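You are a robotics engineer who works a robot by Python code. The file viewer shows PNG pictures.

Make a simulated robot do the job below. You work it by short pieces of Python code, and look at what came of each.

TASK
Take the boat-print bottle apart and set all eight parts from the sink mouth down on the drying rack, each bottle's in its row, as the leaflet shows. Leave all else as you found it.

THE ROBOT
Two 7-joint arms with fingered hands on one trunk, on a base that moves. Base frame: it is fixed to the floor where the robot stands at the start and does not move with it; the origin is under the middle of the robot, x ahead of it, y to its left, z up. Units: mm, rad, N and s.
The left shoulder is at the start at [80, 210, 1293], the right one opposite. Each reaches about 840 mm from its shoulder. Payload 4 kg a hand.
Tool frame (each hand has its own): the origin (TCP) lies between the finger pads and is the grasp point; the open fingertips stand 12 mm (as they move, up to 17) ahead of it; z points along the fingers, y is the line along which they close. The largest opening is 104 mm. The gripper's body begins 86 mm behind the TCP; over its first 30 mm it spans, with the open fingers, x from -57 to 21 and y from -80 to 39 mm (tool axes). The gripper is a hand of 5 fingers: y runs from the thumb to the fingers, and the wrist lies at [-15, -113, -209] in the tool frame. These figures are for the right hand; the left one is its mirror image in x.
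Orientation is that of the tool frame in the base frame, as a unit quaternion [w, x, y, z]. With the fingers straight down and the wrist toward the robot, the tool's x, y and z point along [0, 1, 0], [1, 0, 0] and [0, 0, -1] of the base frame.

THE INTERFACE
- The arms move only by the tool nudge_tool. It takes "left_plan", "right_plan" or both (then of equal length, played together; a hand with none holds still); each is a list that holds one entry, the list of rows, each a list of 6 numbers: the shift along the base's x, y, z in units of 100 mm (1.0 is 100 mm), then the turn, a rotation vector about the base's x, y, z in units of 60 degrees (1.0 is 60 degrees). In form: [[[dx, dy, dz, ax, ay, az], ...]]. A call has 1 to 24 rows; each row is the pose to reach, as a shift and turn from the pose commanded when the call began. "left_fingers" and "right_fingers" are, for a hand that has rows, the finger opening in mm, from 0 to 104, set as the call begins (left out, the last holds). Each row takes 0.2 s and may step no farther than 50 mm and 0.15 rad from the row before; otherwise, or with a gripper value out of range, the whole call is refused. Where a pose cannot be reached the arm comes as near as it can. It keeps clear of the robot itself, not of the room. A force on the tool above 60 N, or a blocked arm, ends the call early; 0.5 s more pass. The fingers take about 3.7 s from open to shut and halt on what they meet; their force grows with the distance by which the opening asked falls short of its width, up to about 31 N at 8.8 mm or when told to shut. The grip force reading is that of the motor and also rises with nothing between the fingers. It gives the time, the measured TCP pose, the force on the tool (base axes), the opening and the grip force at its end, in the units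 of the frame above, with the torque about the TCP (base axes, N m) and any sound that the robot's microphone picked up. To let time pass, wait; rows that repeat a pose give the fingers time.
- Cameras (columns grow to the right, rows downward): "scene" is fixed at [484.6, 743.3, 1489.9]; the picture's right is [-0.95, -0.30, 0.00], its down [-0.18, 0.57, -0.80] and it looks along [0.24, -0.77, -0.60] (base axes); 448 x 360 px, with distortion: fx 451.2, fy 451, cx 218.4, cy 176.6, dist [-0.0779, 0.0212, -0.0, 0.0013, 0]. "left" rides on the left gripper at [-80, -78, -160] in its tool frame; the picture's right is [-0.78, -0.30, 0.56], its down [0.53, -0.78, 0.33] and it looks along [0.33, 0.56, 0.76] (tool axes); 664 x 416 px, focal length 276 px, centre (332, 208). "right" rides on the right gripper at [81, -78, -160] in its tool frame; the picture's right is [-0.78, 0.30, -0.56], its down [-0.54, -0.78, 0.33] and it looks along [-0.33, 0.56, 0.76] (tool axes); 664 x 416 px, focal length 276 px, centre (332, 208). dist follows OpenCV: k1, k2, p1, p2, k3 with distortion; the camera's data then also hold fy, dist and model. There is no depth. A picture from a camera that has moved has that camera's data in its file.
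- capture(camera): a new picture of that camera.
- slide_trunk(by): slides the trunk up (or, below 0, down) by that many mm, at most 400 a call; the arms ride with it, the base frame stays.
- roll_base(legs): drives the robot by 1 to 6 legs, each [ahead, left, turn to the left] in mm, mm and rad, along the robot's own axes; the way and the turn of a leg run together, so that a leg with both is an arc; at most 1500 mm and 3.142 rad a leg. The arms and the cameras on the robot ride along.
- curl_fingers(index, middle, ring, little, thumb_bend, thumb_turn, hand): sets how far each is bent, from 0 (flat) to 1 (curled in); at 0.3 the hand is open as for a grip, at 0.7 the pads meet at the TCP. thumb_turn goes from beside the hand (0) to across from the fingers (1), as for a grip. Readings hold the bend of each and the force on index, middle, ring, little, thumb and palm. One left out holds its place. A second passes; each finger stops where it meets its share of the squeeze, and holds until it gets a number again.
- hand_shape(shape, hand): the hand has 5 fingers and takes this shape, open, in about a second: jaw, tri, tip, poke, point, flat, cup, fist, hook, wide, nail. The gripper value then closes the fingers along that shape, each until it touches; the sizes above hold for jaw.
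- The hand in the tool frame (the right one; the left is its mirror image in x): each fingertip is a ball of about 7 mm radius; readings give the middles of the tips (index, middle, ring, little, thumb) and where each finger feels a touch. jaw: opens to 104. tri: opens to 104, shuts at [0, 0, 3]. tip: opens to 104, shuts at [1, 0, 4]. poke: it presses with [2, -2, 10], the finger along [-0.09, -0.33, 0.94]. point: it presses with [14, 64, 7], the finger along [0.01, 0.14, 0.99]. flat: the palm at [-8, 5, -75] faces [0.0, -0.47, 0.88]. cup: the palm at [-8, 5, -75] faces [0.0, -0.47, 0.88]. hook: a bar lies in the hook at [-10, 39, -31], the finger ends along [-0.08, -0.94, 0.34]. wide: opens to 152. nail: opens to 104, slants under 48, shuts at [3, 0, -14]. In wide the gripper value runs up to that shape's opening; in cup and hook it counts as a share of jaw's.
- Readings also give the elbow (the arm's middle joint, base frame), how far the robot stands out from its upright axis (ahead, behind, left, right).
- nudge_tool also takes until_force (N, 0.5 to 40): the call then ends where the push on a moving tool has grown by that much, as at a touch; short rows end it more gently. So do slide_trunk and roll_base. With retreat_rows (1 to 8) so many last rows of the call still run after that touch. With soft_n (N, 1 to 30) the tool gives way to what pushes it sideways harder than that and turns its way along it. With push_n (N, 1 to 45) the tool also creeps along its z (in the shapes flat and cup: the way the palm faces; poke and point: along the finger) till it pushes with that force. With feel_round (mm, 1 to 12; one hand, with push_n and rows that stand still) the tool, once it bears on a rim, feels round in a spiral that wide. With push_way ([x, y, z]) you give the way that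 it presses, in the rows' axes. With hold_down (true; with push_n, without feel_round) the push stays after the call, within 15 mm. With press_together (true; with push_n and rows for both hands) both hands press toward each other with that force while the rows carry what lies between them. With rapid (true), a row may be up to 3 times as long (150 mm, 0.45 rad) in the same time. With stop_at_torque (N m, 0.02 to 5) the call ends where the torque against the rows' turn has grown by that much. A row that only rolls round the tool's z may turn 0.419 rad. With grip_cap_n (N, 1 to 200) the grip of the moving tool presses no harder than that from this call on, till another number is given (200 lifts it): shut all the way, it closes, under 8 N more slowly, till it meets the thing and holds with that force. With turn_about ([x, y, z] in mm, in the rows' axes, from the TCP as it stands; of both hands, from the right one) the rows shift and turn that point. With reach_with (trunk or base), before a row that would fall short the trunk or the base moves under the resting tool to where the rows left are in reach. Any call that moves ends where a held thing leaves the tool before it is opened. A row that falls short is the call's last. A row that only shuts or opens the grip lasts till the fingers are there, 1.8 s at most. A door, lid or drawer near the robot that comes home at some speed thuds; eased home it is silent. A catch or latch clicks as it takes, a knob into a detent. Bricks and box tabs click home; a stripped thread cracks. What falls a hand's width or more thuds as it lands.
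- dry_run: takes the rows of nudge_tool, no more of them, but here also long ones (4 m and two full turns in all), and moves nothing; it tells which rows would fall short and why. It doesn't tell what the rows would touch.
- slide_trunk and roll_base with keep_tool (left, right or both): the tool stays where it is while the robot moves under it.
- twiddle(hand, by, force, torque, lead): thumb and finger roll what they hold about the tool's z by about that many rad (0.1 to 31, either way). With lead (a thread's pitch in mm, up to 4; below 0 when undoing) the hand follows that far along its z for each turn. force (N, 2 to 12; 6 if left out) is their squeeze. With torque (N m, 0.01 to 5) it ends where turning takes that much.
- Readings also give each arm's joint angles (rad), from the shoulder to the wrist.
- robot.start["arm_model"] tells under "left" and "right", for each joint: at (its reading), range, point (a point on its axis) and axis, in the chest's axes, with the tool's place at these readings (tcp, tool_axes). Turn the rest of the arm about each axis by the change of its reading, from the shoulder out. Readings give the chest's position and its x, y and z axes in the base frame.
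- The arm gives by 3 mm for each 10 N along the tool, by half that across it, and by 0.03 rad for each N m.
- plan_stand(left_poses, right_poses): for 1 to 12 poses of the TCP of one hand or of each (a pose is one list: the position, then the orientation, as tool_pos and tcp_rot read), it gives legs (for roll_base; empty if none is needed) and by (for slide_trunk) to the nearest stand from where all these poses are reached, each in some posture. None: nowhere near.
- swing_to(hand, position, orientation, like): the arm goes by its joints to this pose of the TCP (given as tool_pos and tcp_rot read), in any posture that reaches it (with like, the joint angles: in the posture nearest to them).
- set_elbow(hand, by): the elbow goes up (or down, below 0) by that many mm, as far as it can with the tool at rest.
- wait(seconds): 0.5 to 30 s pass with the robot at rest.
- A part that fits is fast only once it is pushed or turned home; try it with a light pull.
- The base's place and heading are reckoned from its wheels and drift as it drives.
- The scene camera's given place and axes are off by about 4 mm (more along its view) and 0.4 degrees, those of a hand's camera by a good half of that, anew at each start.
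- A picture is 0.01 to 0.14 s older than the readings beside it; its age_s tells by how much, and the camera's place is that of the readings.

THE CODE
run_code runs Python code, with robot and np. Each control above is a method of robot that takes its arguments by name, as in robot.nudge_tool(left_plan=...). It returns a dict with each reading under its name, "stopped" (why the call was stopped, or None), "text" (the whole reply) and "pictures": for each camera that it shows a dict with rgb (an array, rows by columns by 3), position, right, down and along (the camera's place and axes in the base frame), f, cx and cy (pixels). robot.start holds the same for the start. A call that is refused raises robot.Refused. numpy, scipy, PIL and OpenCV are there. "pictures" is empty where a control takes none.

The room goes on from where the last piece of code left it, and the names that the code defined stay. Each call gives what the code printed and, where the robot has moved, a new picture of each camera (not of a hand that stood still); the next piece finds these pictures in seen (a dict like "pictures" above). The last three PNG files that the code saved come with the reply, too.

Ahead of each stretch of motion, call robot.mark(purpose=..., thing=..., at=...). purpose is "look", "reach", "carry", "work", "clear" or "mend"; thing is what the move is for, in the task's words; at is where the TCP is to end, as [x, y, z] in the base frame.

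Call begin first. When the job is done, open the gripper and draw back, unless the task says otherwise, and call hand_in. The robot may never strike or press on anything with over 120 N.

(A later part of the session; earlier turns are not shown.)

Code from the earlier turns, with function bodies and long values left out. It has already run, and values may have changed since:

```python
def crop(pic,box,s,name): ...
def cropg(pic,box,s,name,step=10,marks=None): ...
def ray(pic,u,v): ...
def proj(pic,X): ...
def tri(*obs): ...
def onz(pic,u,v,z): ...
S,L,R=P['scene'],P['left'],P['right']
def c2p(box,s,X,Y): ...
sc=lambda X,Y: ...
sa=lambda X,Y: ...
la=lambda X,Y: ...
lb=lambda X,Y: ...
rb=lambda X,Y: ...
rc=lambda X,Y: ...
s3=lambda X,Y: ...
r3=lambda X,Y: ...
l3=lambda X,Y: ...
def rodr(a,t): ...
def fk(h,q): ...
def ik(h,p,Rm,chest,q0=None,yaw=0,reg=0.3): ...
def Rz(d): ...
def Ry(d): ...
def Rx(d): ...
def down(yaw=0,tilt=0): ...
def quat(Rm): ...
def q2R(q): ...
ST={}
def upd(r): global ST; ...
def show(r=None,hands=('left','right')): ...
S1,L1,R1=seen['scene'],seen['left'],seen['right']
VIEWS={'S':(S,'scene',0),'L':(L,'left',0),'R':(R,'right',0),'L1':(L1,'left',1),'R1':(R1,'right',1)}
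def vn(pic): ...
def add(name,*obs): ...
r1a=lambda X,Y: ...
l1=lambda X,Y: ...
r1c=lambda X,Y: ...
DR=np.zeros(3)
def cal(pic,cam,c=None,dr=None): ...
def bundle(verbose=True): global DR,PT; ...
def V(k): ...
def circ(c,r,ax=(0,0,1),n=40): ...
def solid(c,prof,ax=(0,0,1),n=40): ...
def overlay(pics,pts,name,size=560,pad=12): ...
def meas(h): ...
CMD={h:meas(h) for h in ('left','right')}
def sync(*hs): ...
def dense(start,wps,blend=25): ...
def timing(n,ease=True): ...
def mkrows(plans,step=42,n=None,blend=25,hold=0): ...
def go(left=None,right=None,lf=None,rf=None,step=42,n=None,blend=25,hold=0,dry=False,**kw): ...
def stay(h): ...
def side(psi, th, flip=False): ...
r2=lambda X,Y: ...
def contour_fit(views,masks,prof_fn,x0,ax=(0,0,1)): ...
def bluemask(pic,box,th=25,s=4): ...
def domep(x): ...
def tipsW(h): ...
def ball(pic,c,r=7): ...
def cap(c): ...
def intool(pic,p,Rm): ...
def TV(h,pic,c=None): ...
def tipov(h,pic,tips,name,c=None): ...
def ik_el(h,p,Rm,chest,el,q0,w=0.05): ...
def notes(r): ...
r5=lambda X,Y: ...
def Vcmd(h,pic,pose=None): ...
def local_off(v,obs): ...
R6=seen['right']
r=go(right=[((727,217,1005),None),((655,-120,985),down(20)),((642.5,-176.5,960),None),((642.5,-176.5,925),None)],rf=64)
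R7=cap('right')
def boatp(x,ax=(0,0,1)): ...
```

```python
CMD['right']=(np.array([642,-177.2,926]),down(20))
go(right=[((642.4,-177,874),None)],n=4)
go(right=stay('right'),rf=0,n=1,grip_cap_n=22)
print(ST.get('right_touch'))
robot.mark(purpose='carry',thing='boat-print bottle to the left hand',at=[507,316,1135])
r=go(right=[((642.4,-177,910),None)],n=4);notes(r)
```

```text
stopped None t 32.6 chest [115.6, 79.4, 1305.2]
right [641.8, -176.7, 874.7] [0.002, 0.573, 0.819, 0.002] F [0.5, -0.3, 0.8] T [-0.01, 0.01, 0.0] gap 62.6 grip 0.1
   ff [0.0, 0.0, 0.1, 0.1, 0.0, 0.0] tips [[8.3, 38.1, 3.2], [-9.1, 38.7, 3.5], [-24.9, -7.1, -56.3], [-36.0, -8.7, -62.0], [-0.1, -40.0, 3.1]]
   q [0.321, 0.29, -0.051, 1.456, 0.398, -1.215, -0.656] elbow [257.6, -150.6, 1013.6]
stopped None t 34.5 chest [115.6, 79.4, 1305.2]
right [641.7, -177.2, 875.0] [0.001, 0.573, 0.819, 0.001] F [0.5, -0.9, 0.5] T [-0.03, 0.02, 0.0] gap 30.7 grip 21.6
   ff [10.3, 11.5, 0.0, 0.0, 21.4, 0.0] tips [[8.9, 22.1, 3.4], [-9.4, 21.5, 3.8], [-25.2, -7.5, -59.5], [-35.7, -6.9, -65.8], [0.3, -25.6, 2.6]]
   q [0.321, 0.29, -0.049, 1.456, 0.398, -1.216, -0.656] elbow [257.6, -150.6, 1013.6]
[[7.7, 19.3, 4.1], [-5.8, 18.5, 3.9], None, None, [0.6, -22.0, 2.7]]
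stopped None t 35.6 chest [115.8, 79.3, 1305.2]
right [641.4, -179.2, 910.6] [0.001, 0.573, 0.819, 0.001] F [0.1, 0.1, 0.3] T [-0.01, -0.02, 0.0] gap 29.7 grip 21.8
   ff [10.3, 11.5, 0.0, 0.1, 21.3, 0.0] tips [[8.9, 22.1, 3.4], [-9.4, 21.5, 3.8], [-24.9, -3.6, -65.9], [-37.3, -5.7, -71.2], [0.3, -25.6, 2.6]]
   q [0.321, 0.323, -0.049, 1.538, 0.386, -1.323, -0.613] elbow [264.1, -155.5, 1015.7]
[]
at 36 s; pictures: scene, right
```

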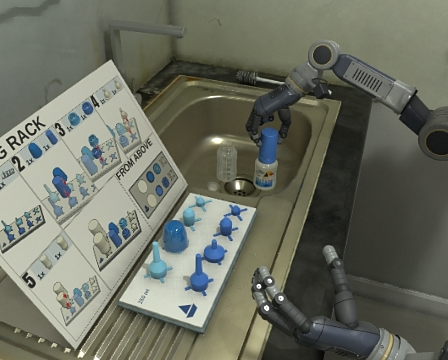

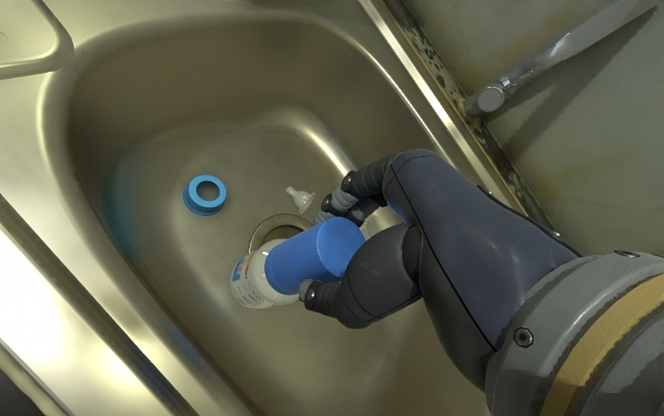

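```python
r=go(right=[((640,-170,1085),down(20)),((575,170,1138),down(45)),((555,260,1138),None),((508,316,1138),None)],blend=45,step=38);notes(r)
L3=cap('left');S3=cap('scene');R8=cap('right')
p,Rm=CMD['right'];top=p+[0,0,21.5]
overlay([cal(L3,'left'),cal(S3,'scene',None,DR),cal(R8,'right')],boatp(top),'a.png')
```

```text
stopped None t 40.8 chest [116.8, 81.7, 1304.9]
right [507.3, 316.3, 1138.9] [0.001, 0.383, 0.924, 0.0] F [-0.4, 0.7, 0.3] T [-0.01, -0.02, 0.01] gap 29.8 grip 22.3
   ff [10.5, 10.9, 0.0, 0.1, 21.1, 0.0] tips [[8.9, 22.1, 3.4], [-9.4, 21.5, 3.8], [-24.9, -3.6, -65.9], [-37.3, -5.7, -71.2], [0.3, -25.6, 2.6]]
   q [-0.688, 1.014, -0.442, 1.417, 0.209, -1.723, 0.374] elbow [387.7, 22.0, 1132.1]
[]
a.png (272, 122, 526, 376) 2.204724409448819
a.png (230, 167, 364, 301) 4.17910447761194
a.png (220, 184, 380, 344) 3.5
at 41 s; pictures: scene, right, a.png
```

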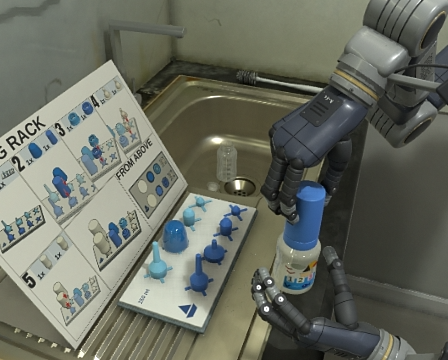

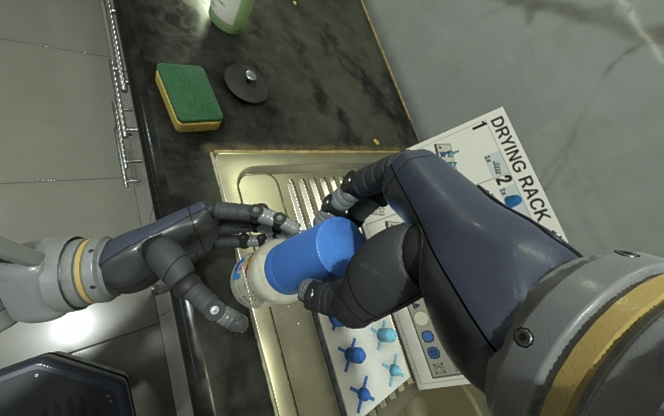

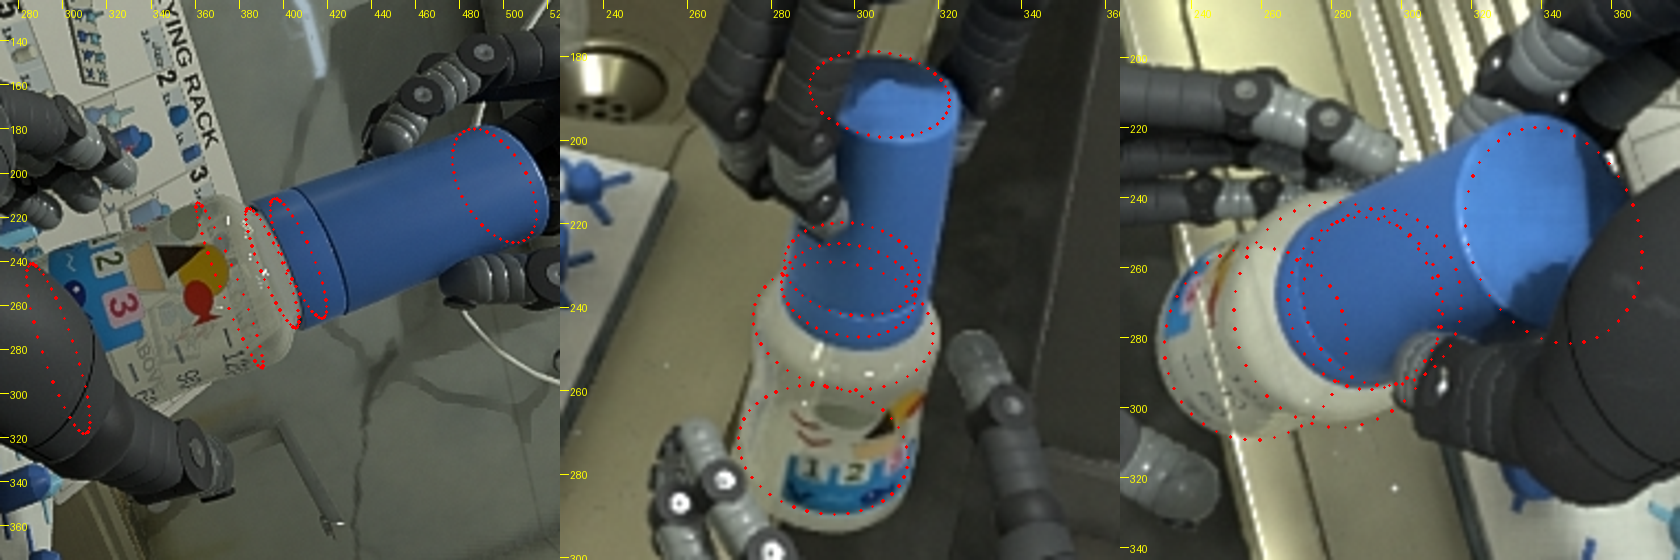

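```python
robot.mark(purpose='reach',thing='body of the boat-print bottle',at=CMD['left'][0].tolist())
r=go(left=stay('left'),right=stay('right'),lf=0,rf=0,n=1,grip_cap_n=200);notes(r);print(r.get('left_touch'),r.get('right_touch'),r.get('left_mean force'),r.get('right_mean force'))
```

```text
stopped None t 43.7 chest [116.9, 81.7, 1304.9]
left [505.2, 320.3, 1039.4] [0.766, 0.227, 0.486, -0.355] F [-1.6, -0.6, 0.6] T [0.0, -0.13, 0.04] gap 41.4 grip 30.5
   ff [16.2, 8.7, 4.2, 0.0, 30.1, 0.1] tips [[-6.0, 29.3, 4.4], [11.9, 30.1, 4.6], [27.7, 30.6, -0.3], [43.6, 24.9, -11.9], [-0.1, -34.2, 3.1]]
   q [0.101, -0.464, 0.309, 1.578, 2.58, -0.988, -0.616] elbow [45.5, 267.7, 1044.4]
right [507.7, 316.3, 1139.0] [0.001, 0.383, 0.924, 0.001] F [1.0, 0.5, 1.0] T [-0.03, -0.01, -0.01] gap 26.9 grip 31.3
   ff [15.3, 15.0, 0.0, 0.1, 30.4, 0.0] tips [[9.8, 22.2, 3.7], [-9.4, 21.5, 3.8], [-24.9, -3.6, -65.9], [-37.3, -5.7, -71.2], [0.3, -25.6, 2.6]]
   q [-0.688, 1.014, -0.442, 1.415, 0.208, -1.723, 0.375] elbow [387.7, 22.0, 1132.1]
[]
[[-5.6, 25.5, 4.1], [11.5, 26.1, 3.8], [26.6, 25.8, -0.9], None, [-0.3, -29.9, 2.5]] [[8.8, 19.1, 3.6], [-6.2, 19.4, 5.7], None, None, [0.0, -21.3, 2.6]] [-0.38, -0.18, 0.14] [0.31, 0.16, -0.27]
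at 44 s; pictures: scene, left
```

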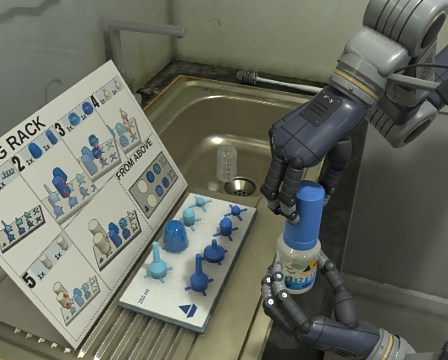

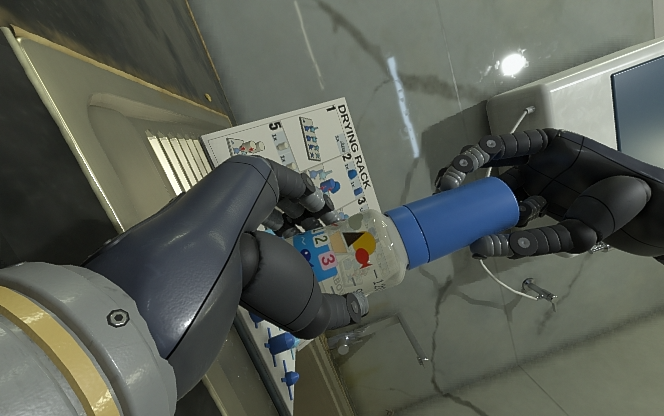

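```python
L4=seen['left']
robot.mark(purpose='work',thing='pull the cap off the boat-print bottle',at=[508,316,1200])
r=go(right=[((508,316,1154),None)],n=6,until_force=28);notes(r);show(r,['left'])
L5=cap('left');cropg(L5,(270,120,560,350),4,'a.png')
```

```text
stopped None t 45.4 chest [116.8, 81.7, 1304.9]
right [507.1, 315.4, 1155.2] [0.001, 0.382, 0.924, 0.0] F [-0.7, 0.3, -0.1] T [-0.02, 0.0, 0.05] gap 28.4 grip 21.3
   ff [11.0, 10.3, 0.0, 0.0, 21.8, 0.0] tips [[9.8, 22.2, 3.7], [-8.8, 21.2, 3.3], [-24.9, -3.6, -65.9], [-37.3, -5.7, -71.2], [0.8, -26.0, 2.8]]
   q [-0.695, 1.052, -0.431, 1.408, 0.22, -1.754, 0.372] elbow [392.7, 25.8, 1143.3]
['heard: pop']
stopped None t 45.4 chest [116.8, 81.7, 1304.9]
left [505.3, 320.2, 1039.5] [0.765, 0.226, 0.488, -0.355] F [-0.2, 0.6, -0.4] T [0.02, 0.0, -0.01] gap 40.8 grip 30.9
   ff [16.8, 9.6, 4.6, 0.0, 30.9, 0.1] tips [[-5.3, 29.1, 4.1], [11.1, 29.6, 3.5], [26.8, 29.0, -0.2], [43.6, 24.9, -11.9], [-0.9, -34.7, 2.3]]
   q [0.099, -0.466, 0.311, 1.58, 2.578, -0.984, -0.613] elbow [46.6, 267.1, 1045.2]
at 45 s; pictures: scene, right, a.png
```

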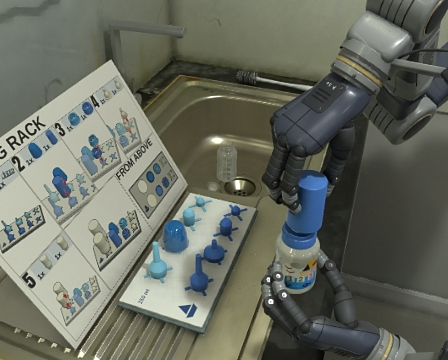

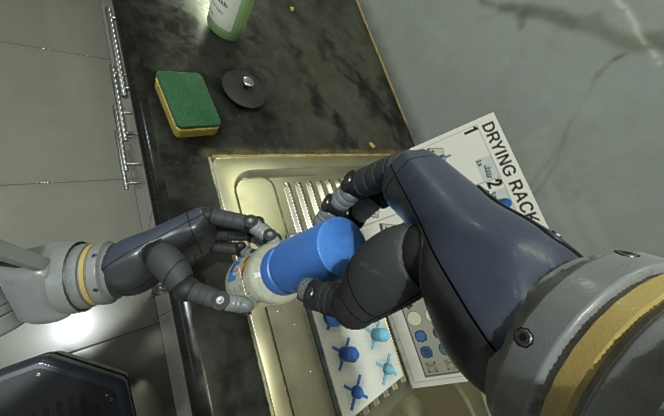

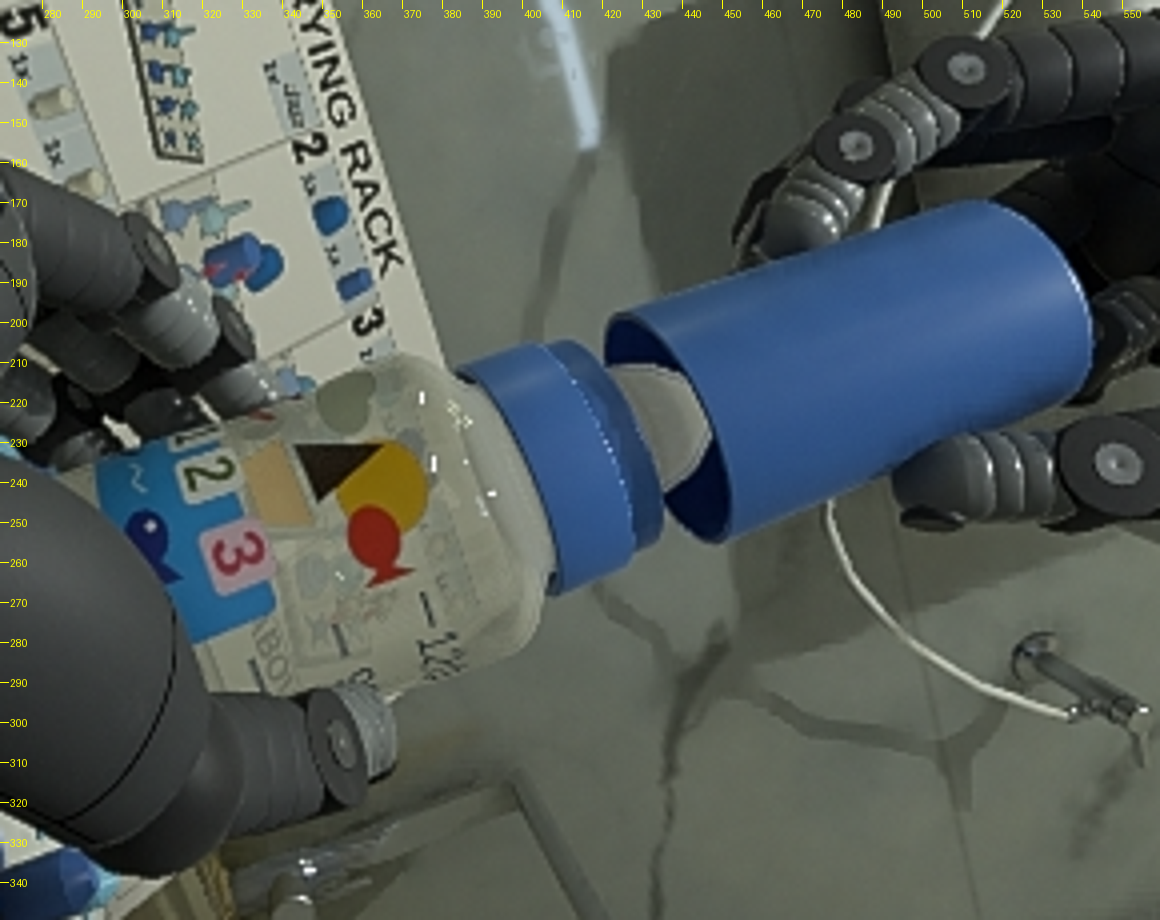

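```python
robot.mark(purpose='carry',thing='boat bottle cap to its peg on the drying rack',at=[653,221,952])
CMD['right']=(np.array([507.4,315.9,1154.9]),down(45))
r=go(right=[((507.4,315.9,1215),None),((590,260,1190),None),((653,221,1060),None),((653,221,998),None)],blend=20,step=38);notes(r)
R9=cap('right');S9=cap('scene');L6=cap('left')
v=Vcmd('right',R9)
p,Rm=CMD['right']
def capp(c,ax=(0,0,1)): return solid(c,[(0,20.5),(64,20)],ax)
cropg(R9,(150,110,450,400),4,'a.png',marks=np.vstack([proj(v,[PT[n] for n in PT if n[0] in 'DLc']),proj(v,capp(p-[0,0,42]))]))
cropg(S9,(170,170,260,280),9,'b.png')
cropg(L6,(270,120,560,350),4,'c.png')
```

```text
stopped None t 48.2 chest [117.2, 81.2, 1304.9]
right [654.1, 218.4, 997.1] [0.0, 0.383, 0.924, 0.0] F [1.2, -0.4, -0.3] T [0.02, 0.0, 0.02] gap 28.2 grip 21.7
   ff [10.3, 10.9, 0.1, 0.0, 22.0, 0.0] tips [[9.8, 22.2, 3.7], [-8.8, 21.2, 3.3], [-24.9, -3.6, -65.9], [-37.3, -5.7, -71.2], [-0.1, -26.3, 3.3]]
   q [-0.393, 0.794, -0.346, 1.183, 0.293, -1.286, -0.051] elbow [380.0, -61.5, 1081.9]
[]
at 48 s; pictures: scene, right, a.png, b.png, c.png
```

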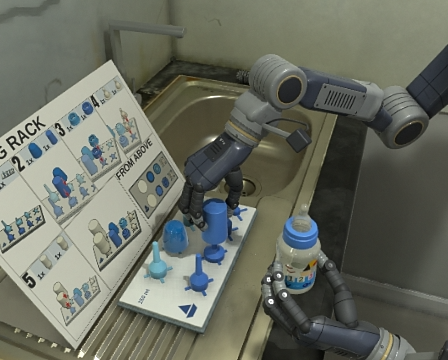

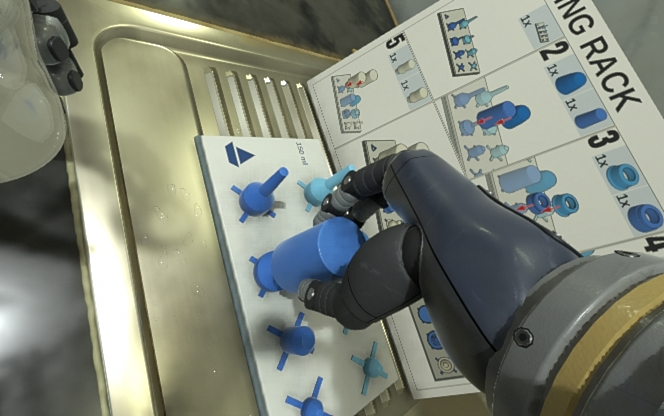

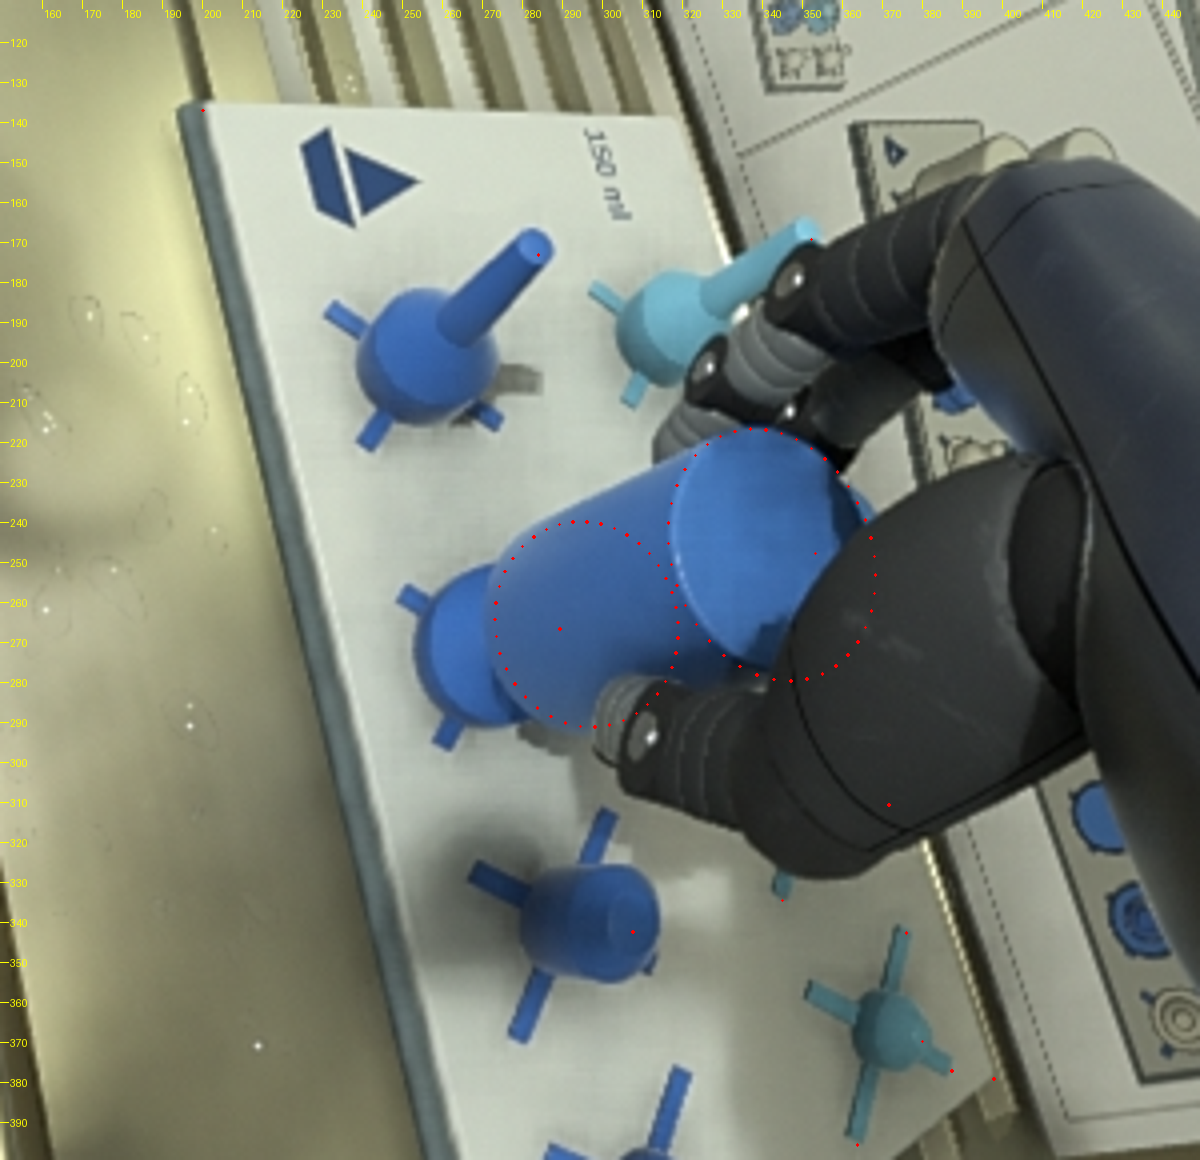

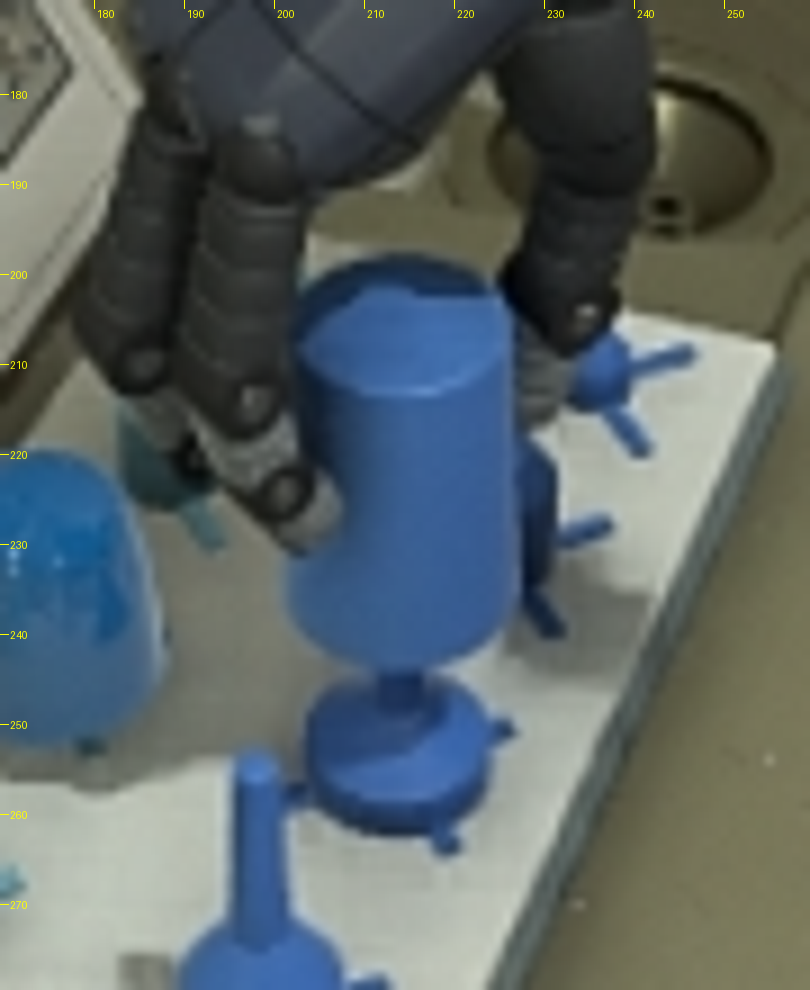

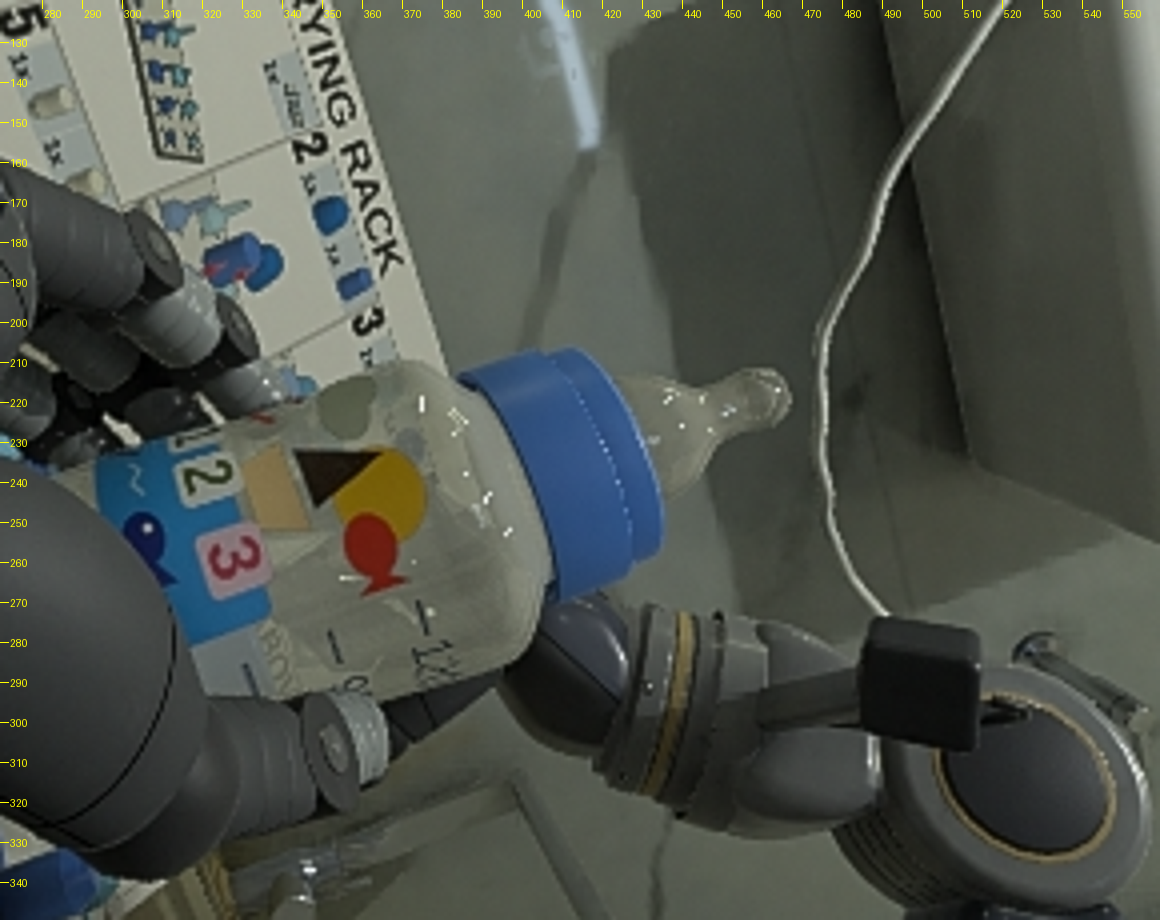

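```python
r=go(right=[((653.3,223.5,985),None),((653.3,223.5,947),None)],n=6,until_force=3.5);notes(r)
cropg(cap('scene'),(170,190,260,280),9,'b.png');cropg(cap('right'),(240,200,385,330),6,'a.png')
```

```text
stopped stopped in row 6 (right hand): the force on the tool changed by as much as was asked; the commanded pose now lies on the row's line, as far along as the tool got t 51.0 chest [116.6, 80.3, 1305.6]
right [654.2, 223.0, 952.1] [0.0, 0.383, 0.924, 0.0] F [1.1, 0.4, 0.2] T [0.02, -0.05, 0.0] gap 28.2 grip 27.7
   ff [13.9, 15.4, 0.0, 0.0, 27.4, 0.0] tips [[8.8, 22.0, 4.8], [-8.8, 21.2, 3.3], [-24.9, -3.6, -65.9], [-37.3, -5.7, -71.2], [-1.2, -26.3, 2.7]]
   q [-0.401, 0.738, -0.351, 1.114, 0.281, -1.164, -0.066] elbow [370.4, -63.2, 1072.7]
["stopped in row 6 (right hand): the force on the tool changed by as much as was asked; the commanded pose now lies on the row's line, as far along as the tool got"]
at 51 s; pictures: scene, right, b.png, a.png
```

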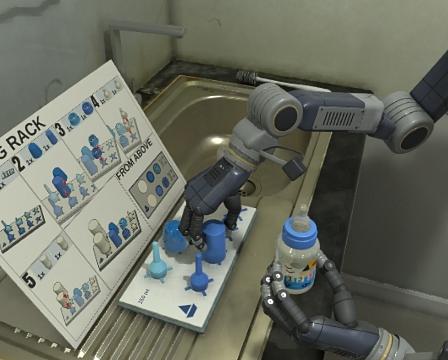

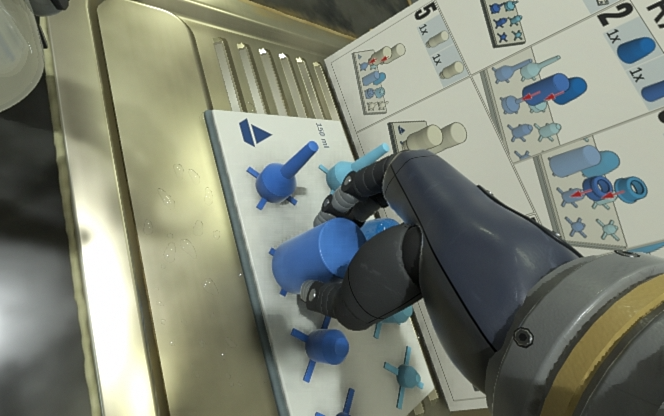

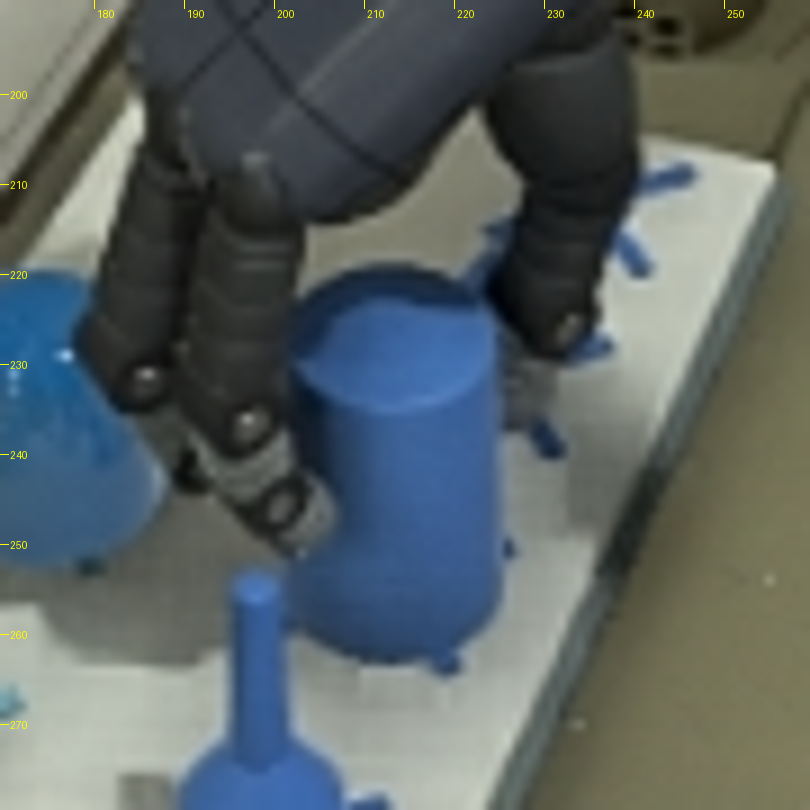

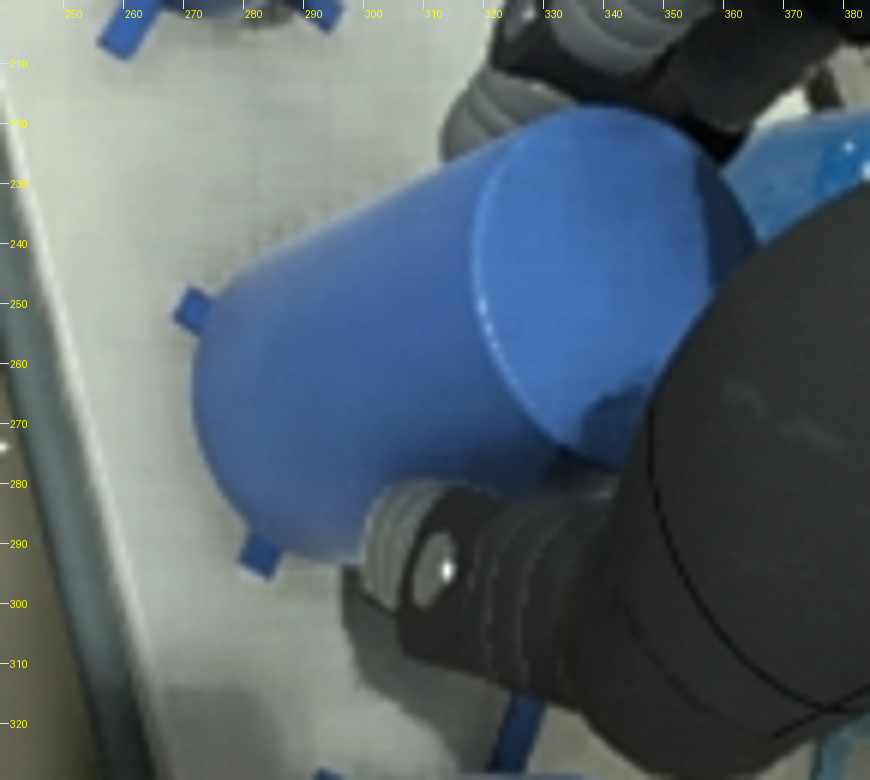

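```python
def ringp(x): return solid(x[:3],[(0,x[3]),(x[4],x[5])])
ms=[bluemask(R,(130,163,175,203),15),bluemask(R1,(132,244,180,286),15),bluemask(R7,(172,172,232,228),15)]
xr,e=contour_fit([V('R'),V('R1'),V('R7')],ms,ringp,[674,-68,740,23,21,21]);print(xr,e)
overlay([V('R'),V('R1'),V('R7')],np.vstack([ringp(xr),circ(xr[:3]+[0,0,xr[4]],13)]),'a.png')
# rough sphere model of the right hand (tool frame) and sink/counter distance
def hand_sph(h='right',gap=60,curled=True):
    y=gap/2+7;s=[]
    def seg(a,b,r,n=3): s.extend([(*(np.array(a)+(np.array(b)-a)*t),r) for t in np.linspace(0,1,n)])
    for xx in ((9,-9) if curled else (6,-11,-28,-43)):
        seg((xx,y,4),(xx,0.55*y+31,-35),9);seg((xx,0.55*y+31,-35),(xx,28,-80),11)
    if curled:
        for xx,zz in ((-28,-38),(-46,-48)): seg((xx,28,-80),(xx,15,zz),10);seg((xx,15,zz),(xx*0.85,-8,zz-8),9)
    seg((0,-y,3),(0,-0.55*y-22,-40),10);seg((0,-0.55*y-22,-40),(0,-35,-100),17)
    for xx in (2,-18,-38): seg((xx,22,-85),(xx*.6-7,-40,-135),22,4)
    seg((-15,-58,-137),(-15,-113,-209),40,4);s.append((-15,-113,-209,50));s.append((81,-78,-160,22))
    s=np.array(s,float)
    if h=='left': s[:,0]*=-1
    return s
def sink_d(X):
    # signed distance (approx) to sink walls/counter top; floor left out
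    q=(X[:,:2]-[735,-187])@rodr([0,0,1],-0.042)[:2,:2];a,b,n=180,212,3.0
    rho=((np.abs(q[:,0])/a)**n+(np.abs(q[:,1])/b)**n)**(1/n);r=np.linalg.norm(q,axis=1)
    din=r/rho-r-np.clip(893-X[:,2],0,200)*0.08-np.where(X[:,2]<785,45-np.sqrt(np.clip(45**2-(785-X[:,2])**2,0,None)),0);dz=X[:,2]-900
    return np.where((din>0)&(dz>0),np.hypot(din,dz),np.maximum(din,dz))
def clear(p,Rm,h='right',gap=60,cyl=(),curled=True):
    s=hand_sph(h,gap,curled);X=s[:,:3]@Rm.T+p;d=sink_d(X)-s[:,3];i=d.argmin();out=['sink %.0f %s'%(d[i],s[i,:3].round())]
    for nm,c,r,zt in cyl:
        dr=np.linalg.norm(X[:,:2]-c,axis=1)-r;dz=X[:,2]-zt;d=np.where((dr>0)&(dz>0),np.hypot(dr,dz),np.maximum(dr,dz))-s[:,3];i=d.argmin();out.append('%s %.0f'%(nm,d[i]))
    return ' | '.join(out)
for yw in (0,20,40,60,80): print(yw,clear(np.array([674,-68,756]),down(yw),gap=64,cyl=[('clear',(759,-224),27,845)]),ik('right',(674,-68,756),down(yw),np.array(ST['chest position']))[:2])
RK=[('Dcap',(653,222),21,974),('Lcap',(727,218),22,958),('Dringpeg',(649,160),12,942),('Lteat',(722,97),9,924),('Dteat',(646,101),9,924)]
for yw in (0,20,30,40,60): print(yw,clear(np.array([723,155,926]),down(yw),gap=56,cyl=RK))
```

```text
[675.232 -68.116 737.196  23.059  22.843  19.932] 0.4970260871501863
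a.png (125, 155, 179, 209) 10.37037037037037
a.png (126, 236, 184, 294) 9.655172413793103
a.png (167, 166, 233, 232) 8.484848484848484
0 sink -6 [  81.  -78. -160.] | clear 85 (array([ 0.045,  0.318, -0.257,  1.026, -0.085, -0.707,  0.273]), np.float64(0.0010659719931094937))
20 sink -6 [  81.  -78. -160.] | clear 89 (array([ 0.134,  0.351, -0.248,  0.985,  0.335, -0.716, -0.407]), np.float64(0.0010799607246434854))
40 sink -6 [  81.  -78. -160.] | clear 95 (array([ 0.146,  0.44 , -0.163,  0.862,  0.619, -0.861, -0.984]), np.float64(0.0016067818437947873))
60 sink -6 [  81.  -78. -160.] | clear 84 (array([ 0.121,  0.583, -0.05 ,  0.651,  0.712, -1.045, -1.432]), np.float64(0.0021511282055248653))
80 sink 6 [  81.  -78. -160.] | clear 69 (array([ 0.097,  0.801,  0.075,  0.299,  0.65 , -1.17 , -1.828]), np.float64(0.004556305014700623))
0 sink 13 [ 9. 35.  4.] | Dcap 35 | Lcap 31 | Dringpeg 14 | Lteat 37 | Dteat 49
20 sink 13 [ 9. 35.  4.] | Dcap 49 | Lcap 19 | Dringpeg 20 | Lteat 37 | Dteat 42
30 sink 13 [ 9. 35.  4.] | Dcap 56 | Lcap 13 | Dringpeg 25 | Lteat 31 | Dteat 40
40 sink 13 [ 9. 35.  4.] | Dcap 63 | Lcap 5 | Dringpeg 30 | Lteat 25 | Dteat 40
60 sink 13 [ 9. 35.  4.] | Dcap 55 | Lcap -8 | Dringpeg 43 | Lteat 13 | Dteat 45
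at 51 s; pictures: a.png
```

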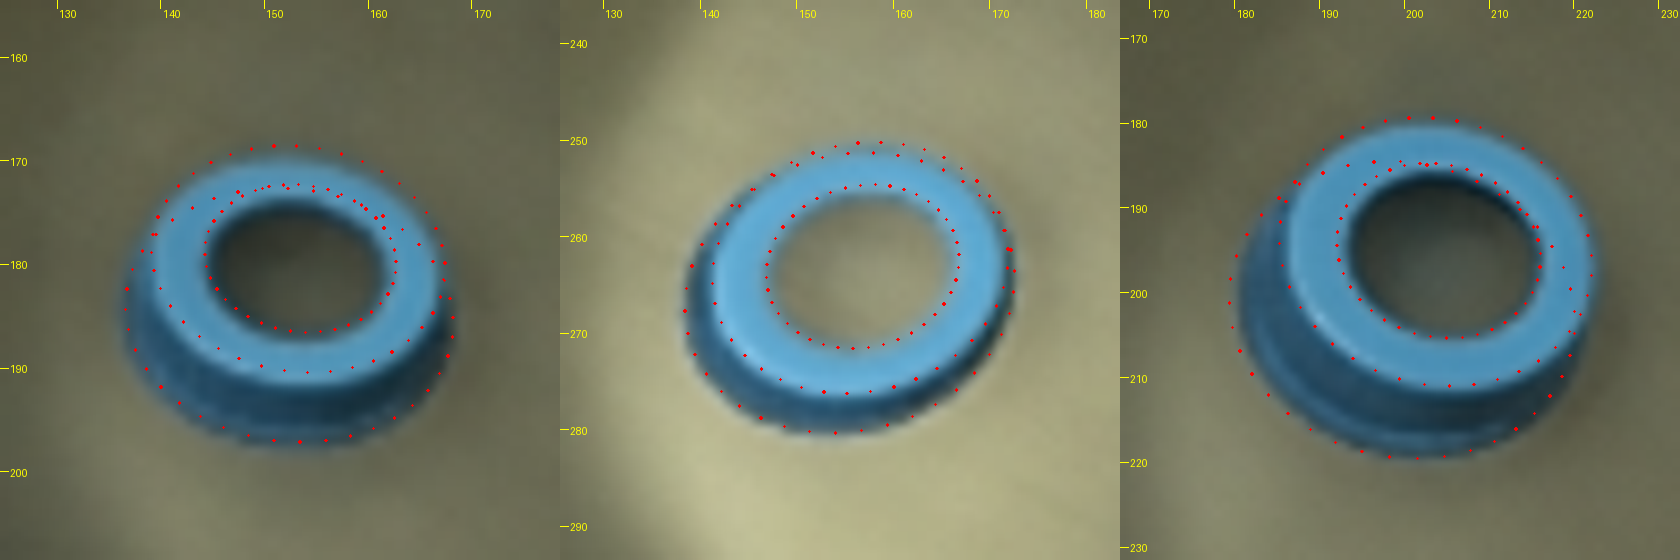

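```python
ch=np.array(ST['chest position'])
for yw in (0,30,50,60,70):
  for ty,tx in ((8,0),(10,0),(8,-4),(12,-3)):
    Rm=down(yw)@Ry(ty)@Rx(-tx);q,e,pts=ik('right',(674,-68,755),Rm,ch)
    print(yw,ty,tx,(Rm@[81,-78,-160]+[674,-68,755]).round(),clear(np.array([674,-68,755]),Rm,gap=64),q.round(2),round(e,1))
```

```text
0 8 0 [596. -10. 925.] sink 0 [ -15.  -76. -161.] [ 0.08  0.31 -0.2   1.02  0.15 -0.67  0.08] 0.0
0 10 0 [596. -16. 927.] sink 0 [ -15.  -95. -185.] [ 0.09  0.31 -0.19  1.01  0.22 -0.66  0.03] 0.0
0 8 -4 [607. -11. 930.] sink 8 [  81.  -78. -160.] [ 0.08  0.36 -0.19  0.98  0.17 -0.75  0.07] 0.0
0 12 -3 [604. -23. 932.] sink 9 [ -15.  -95. -185.] [ 0.1   0.35 -0.16  0.98  0.28 -0.72 -0.02] 0.0
30 8 0 [577. -57. 925.] sink 3 [  81.  -78. -160.] [ 0.14  0.45 -0.1   0.83  0.64 -0.86 -0.83] 0.0
30 10 0 [580. -62. 927.] sink 6 [  81.  -78. -160.] [ 0.13  0.47 -0.07  0.8   0.66 -0.88 -0.86] 0.0
30 8 -4 [588. -52. 930.] sink 10 [  81.  -78. -160.] [ 0.12  0.49 -0.11  0.79  0.57 -0.91 -0.76] 0.0
30 12 -3 [591. -64. 932.] sink 16 [  81.  -78. -160.] [ 0.12  0.52 -0.05  0.73  0.64 -0.94 -0.83] 0.0
50 8 0 [579. -91. 925.] sink 8 [  81.  -78. -160.] [ 0.12  0.62  0.01  0.58  0.71 -1.04 -1.27] 0.0
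50 10 0 [584. -94. 927.] sink 13 [  81.  -78. -160.] [ 0.11  0.65  0.04  0.53  0.7  -1.06 -1.29] 0.0
50 8 -4 [587. -82. 930.] sink 15 [  81.  -78. -160.] [ 0.1   0.65 -0.02  0.56  0.65 -1.05 -1.2 ] 0.0
50 12 -3 [595. -92. 932.] sink 22 [ 9. 39.  4.] [ 0.1   0.71  0.06  0.44  0.66 -1.08 -1.25] 0.0
60 8 0 [ 585. -107.  925.] sink 13 [  81.  -78. -160.] [ 0.11  0.73  0.07  0.4   0.68 -1.11 -1.47] 0.0
60 10 0 [ 590. -110.  927.] sink 19 [  81.  -78. -160.] [ 0.11  0.78  0.11  0.32  0.66 -1.11 -1.49] 0.0
60 8 -4 [591. -97. 930.] sink 17 [ 9. 39.  4.] [ 0.09  0.75  0.04  0.39  0.63 -1.1  -1.4 ] 0.0
60 12 -3 [ 600. -106.  932.] sink 19 [ 9. 39.  4.] [ 0.1   0.86  0.14  0.18  0.59 -1.1  -1.47] 0.0
70 8 0 [ 593. -121.  925.] sink 18 [ 9. 39.  4.] [ 0.11  0.9   0.18  0.11  0.58 -1.11 -1.69] 0.0
70 10 0 [ 598. -124.  927.] sink 18 [ 9. 39.  4.] [ 0.12  0.93  0.19  0.05  0.57 -1.11 -1.68] 3.4
70 8 -4 [ 597. -111.  930.] sink 15 [ 9. 39.  4.] [ 0.09  0.91  0.13  0.12  0.55 -1.11 -1.62] 0.0
70 12 -3 [ 608. -118.  932.] sink 16 [ 9. 39.  4.] [ 0.1   0.94  0.15  0.05  0.55 -1.12 -1.62] 7.9
at 51 s; pictures: none, as the robot has not moved
```

```python
CMD['right']=(np.array([653.6,222.2,952.0]),down(45))
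robot.mark(purpose='clear',thing='boat bottle cap on the rack',at=[653,222,1010])
go(right=stay('right'),rf=62,n=1)
G=Ry(10)@Rx(2)
robot.mark(purpose='reach',thing='light blue ring in the sink',at=[674.5,-68.5,756])
r=go(right=[((653.6,222.2,1020),None),((672,-70,975),down(48)@G),((674.5,-68.5,860),None),((674.5,-68.5,790),None)]);notes(r)
R10=cap('right');VIEWS['R10']=(R10,'right',1)
overlay([V('R10'),Vcmd('right',R10)],np.vstack([ringp(xr),circ(xr[:3]+[0,0,xr[4]],12.5)]),'a.png',size=800)
```

```text
stopped None t 52.6 chest [116.4, 80.2, 1305.7]
right [653.9, 223.0, 952.1] [0.0, 0.383, 0.924, 0.0] F [0.7, -0.5, 0.1] T [-0.02, 0.01, 0.03] gap 61.4 grip 0.1
   ff [0.0, 0.0, 0.0, 0.0, 0.0, 0.0] tips [[9.0, 36.4, 3.8], [-7.9, 37.5, 4.1], [-25.4, -6.5, -55.5], [-36.6, -8.8, -63.3], [0.4, -39.5, 3.4]]
   q [-0.401, 0.738, -0.351, 1.114, 0.281, -1.164, -0.066] elbow [370.4, -63.2, 1072.7]
stopped None t 57.0 chest [116.7, 78.8, 1306.4]
right [674.8, -67.6, 792.1] [-0.086, 0.358, 0.93, 0.016] F [0.0, 0.7, -1.7] T [-0.06, -0.02, 0.0] gap 61.4 grip 0.0
   ff [0.0, 0.0, 0.1, 0.0, 0.0, 0.1] tips [[8.2, 37.9, 4.6], [-7.9, 37.5, 4.1], [-25.4, -6.5, -55.5], [-35.5, -9.9, -62.1], [0.4, -39.5, 3.4]]
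   q [0.159, 0.593, -0.103, 0.754, 0.698, -1.147, -1.08] elbow [343.3, -158.1, 1044.7]
[]
a.png (262, 230, 344, 312) 9.75609756097561
a.png (263, 227, 345, 309) 9.75609756097561
at 57 s; pictures: scene, right, a.png
```

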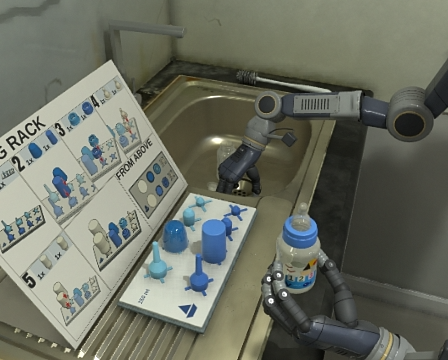

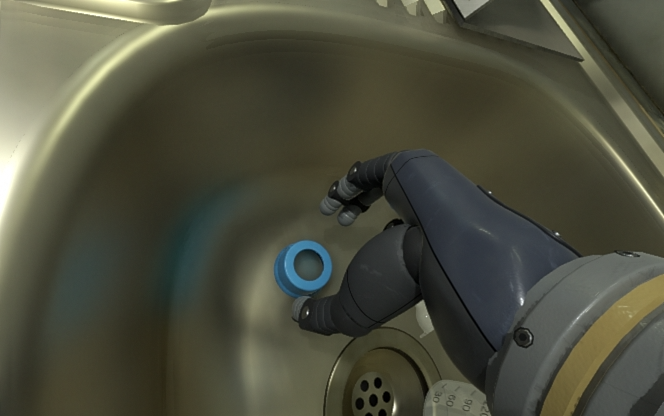

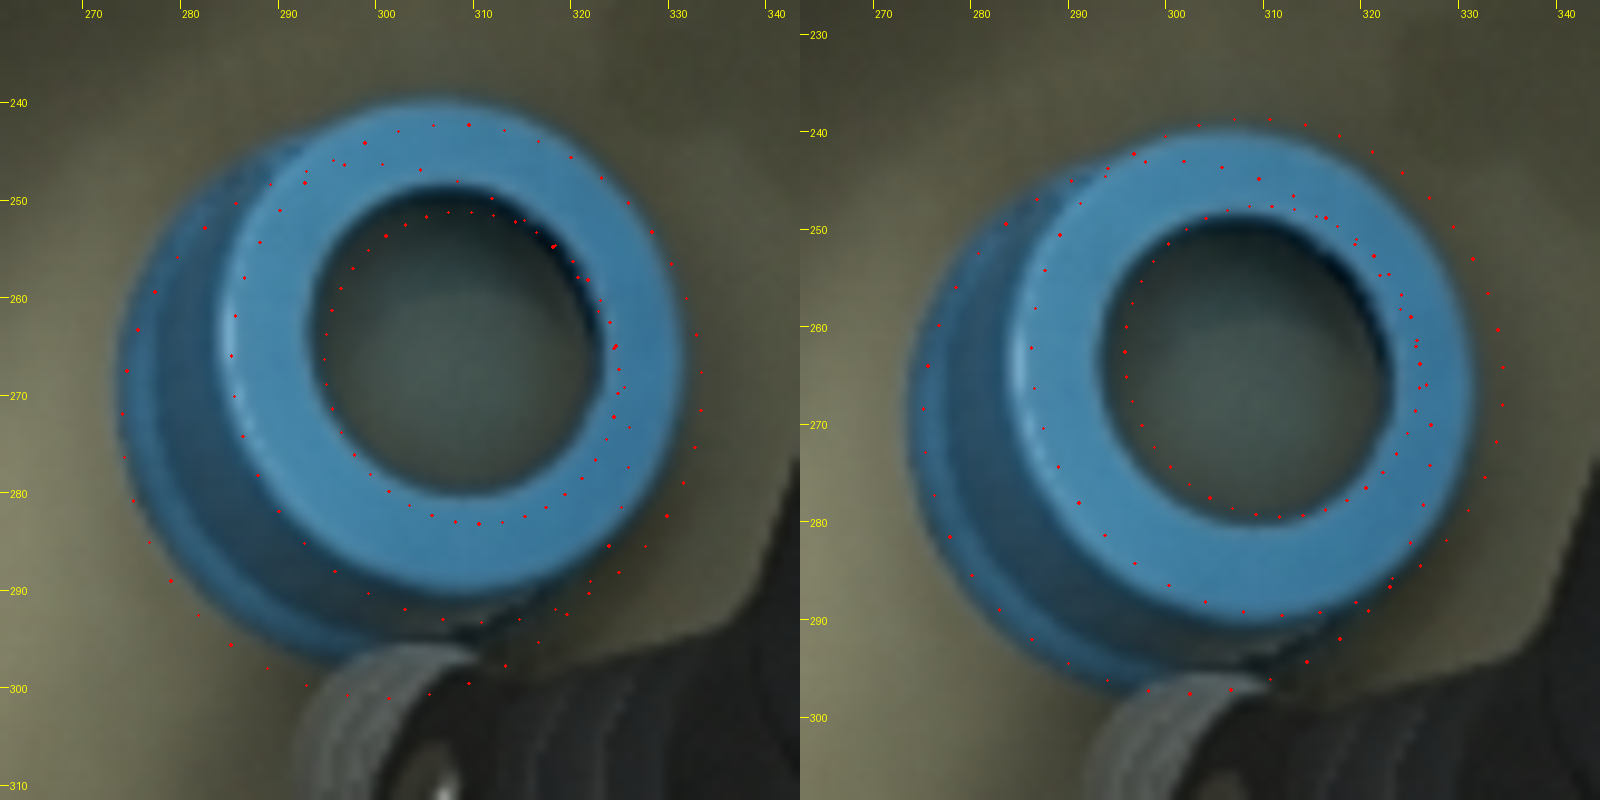

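```python
c=onz(Vcmd('right',R10),308.2,264.2,759);print(c)
Rm=CMD['right'][1];t=np.r_[c[:2],751]-Rm@[0,-1,3.5];print(t)
r=go(right=[(t+[0,0,20],None),(t,None)],n=4,until_force=5);notes(r)
r=go(right=stay('right'),rf=0,n=1,grip_cap_n=10);print(r.get('right_touch'),r.get('right_mean force'))
```

```text
[673. -68. 759.]
[674.197 -67.569 754.41 ]
stopped None t 58.8 chest [116.8, 78.8, 1306.4]
right [675.2, -67.0, 755.5] [-0.088, 0.356, 0.93, 0.016] F [-0.1, 0.9, 0.2] T [0.01, -0.01, 0.01] gap 61.4 grip 0.0
   ff [0.0, 0.3, 0.0, 0.0, 0.0, 0.1] tips [[8.2, 37.9, 4.6], [-7.9, 37.5, 4.1], [-25.4, -6.5, -55.5], [-35.5, -9.9, -62.1], [0.4, -39.5, 3.4]]
   q [0.143, 0.63, -0.087, 0.574, 0.738, -1.042, -1.182] elbow [352.3, -156.1, 1051.6]
[]
stopped None t 60.7 chest [116.8, 78.9, 1306.4]
right [675.1, -67.2, 755.3] [-0.087, 0.356, 0.93, 0.015] F [0.6, -0.4, 0.0] T [0.01, 0.07, -0.01] gap 36.7 grip 10.3
   ff [5.0, 4.5, 0.0, 0.0, 9.6, 0.1] tips [[9.1, 24.1, 4.0], [-9.1, 25.5, 4.2], [-25.6, -7.2, -60.8], [-35.7, -7.7, -67.5], [0.1, -26.7, 3.6]]
   q [0.143, 0.63, -0.087, 0.576, 0.738, -1.04, -1.182] elbow [352.3, -156.1, 1051.6]
[[6.3, 19.3, 3.8], [-7.8, 20.3, 4.6], None, None, [0.0, -21.9, 4.2]] [0.03, -0.08, 0.21]
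at 61 s; pictures: scene, right
```

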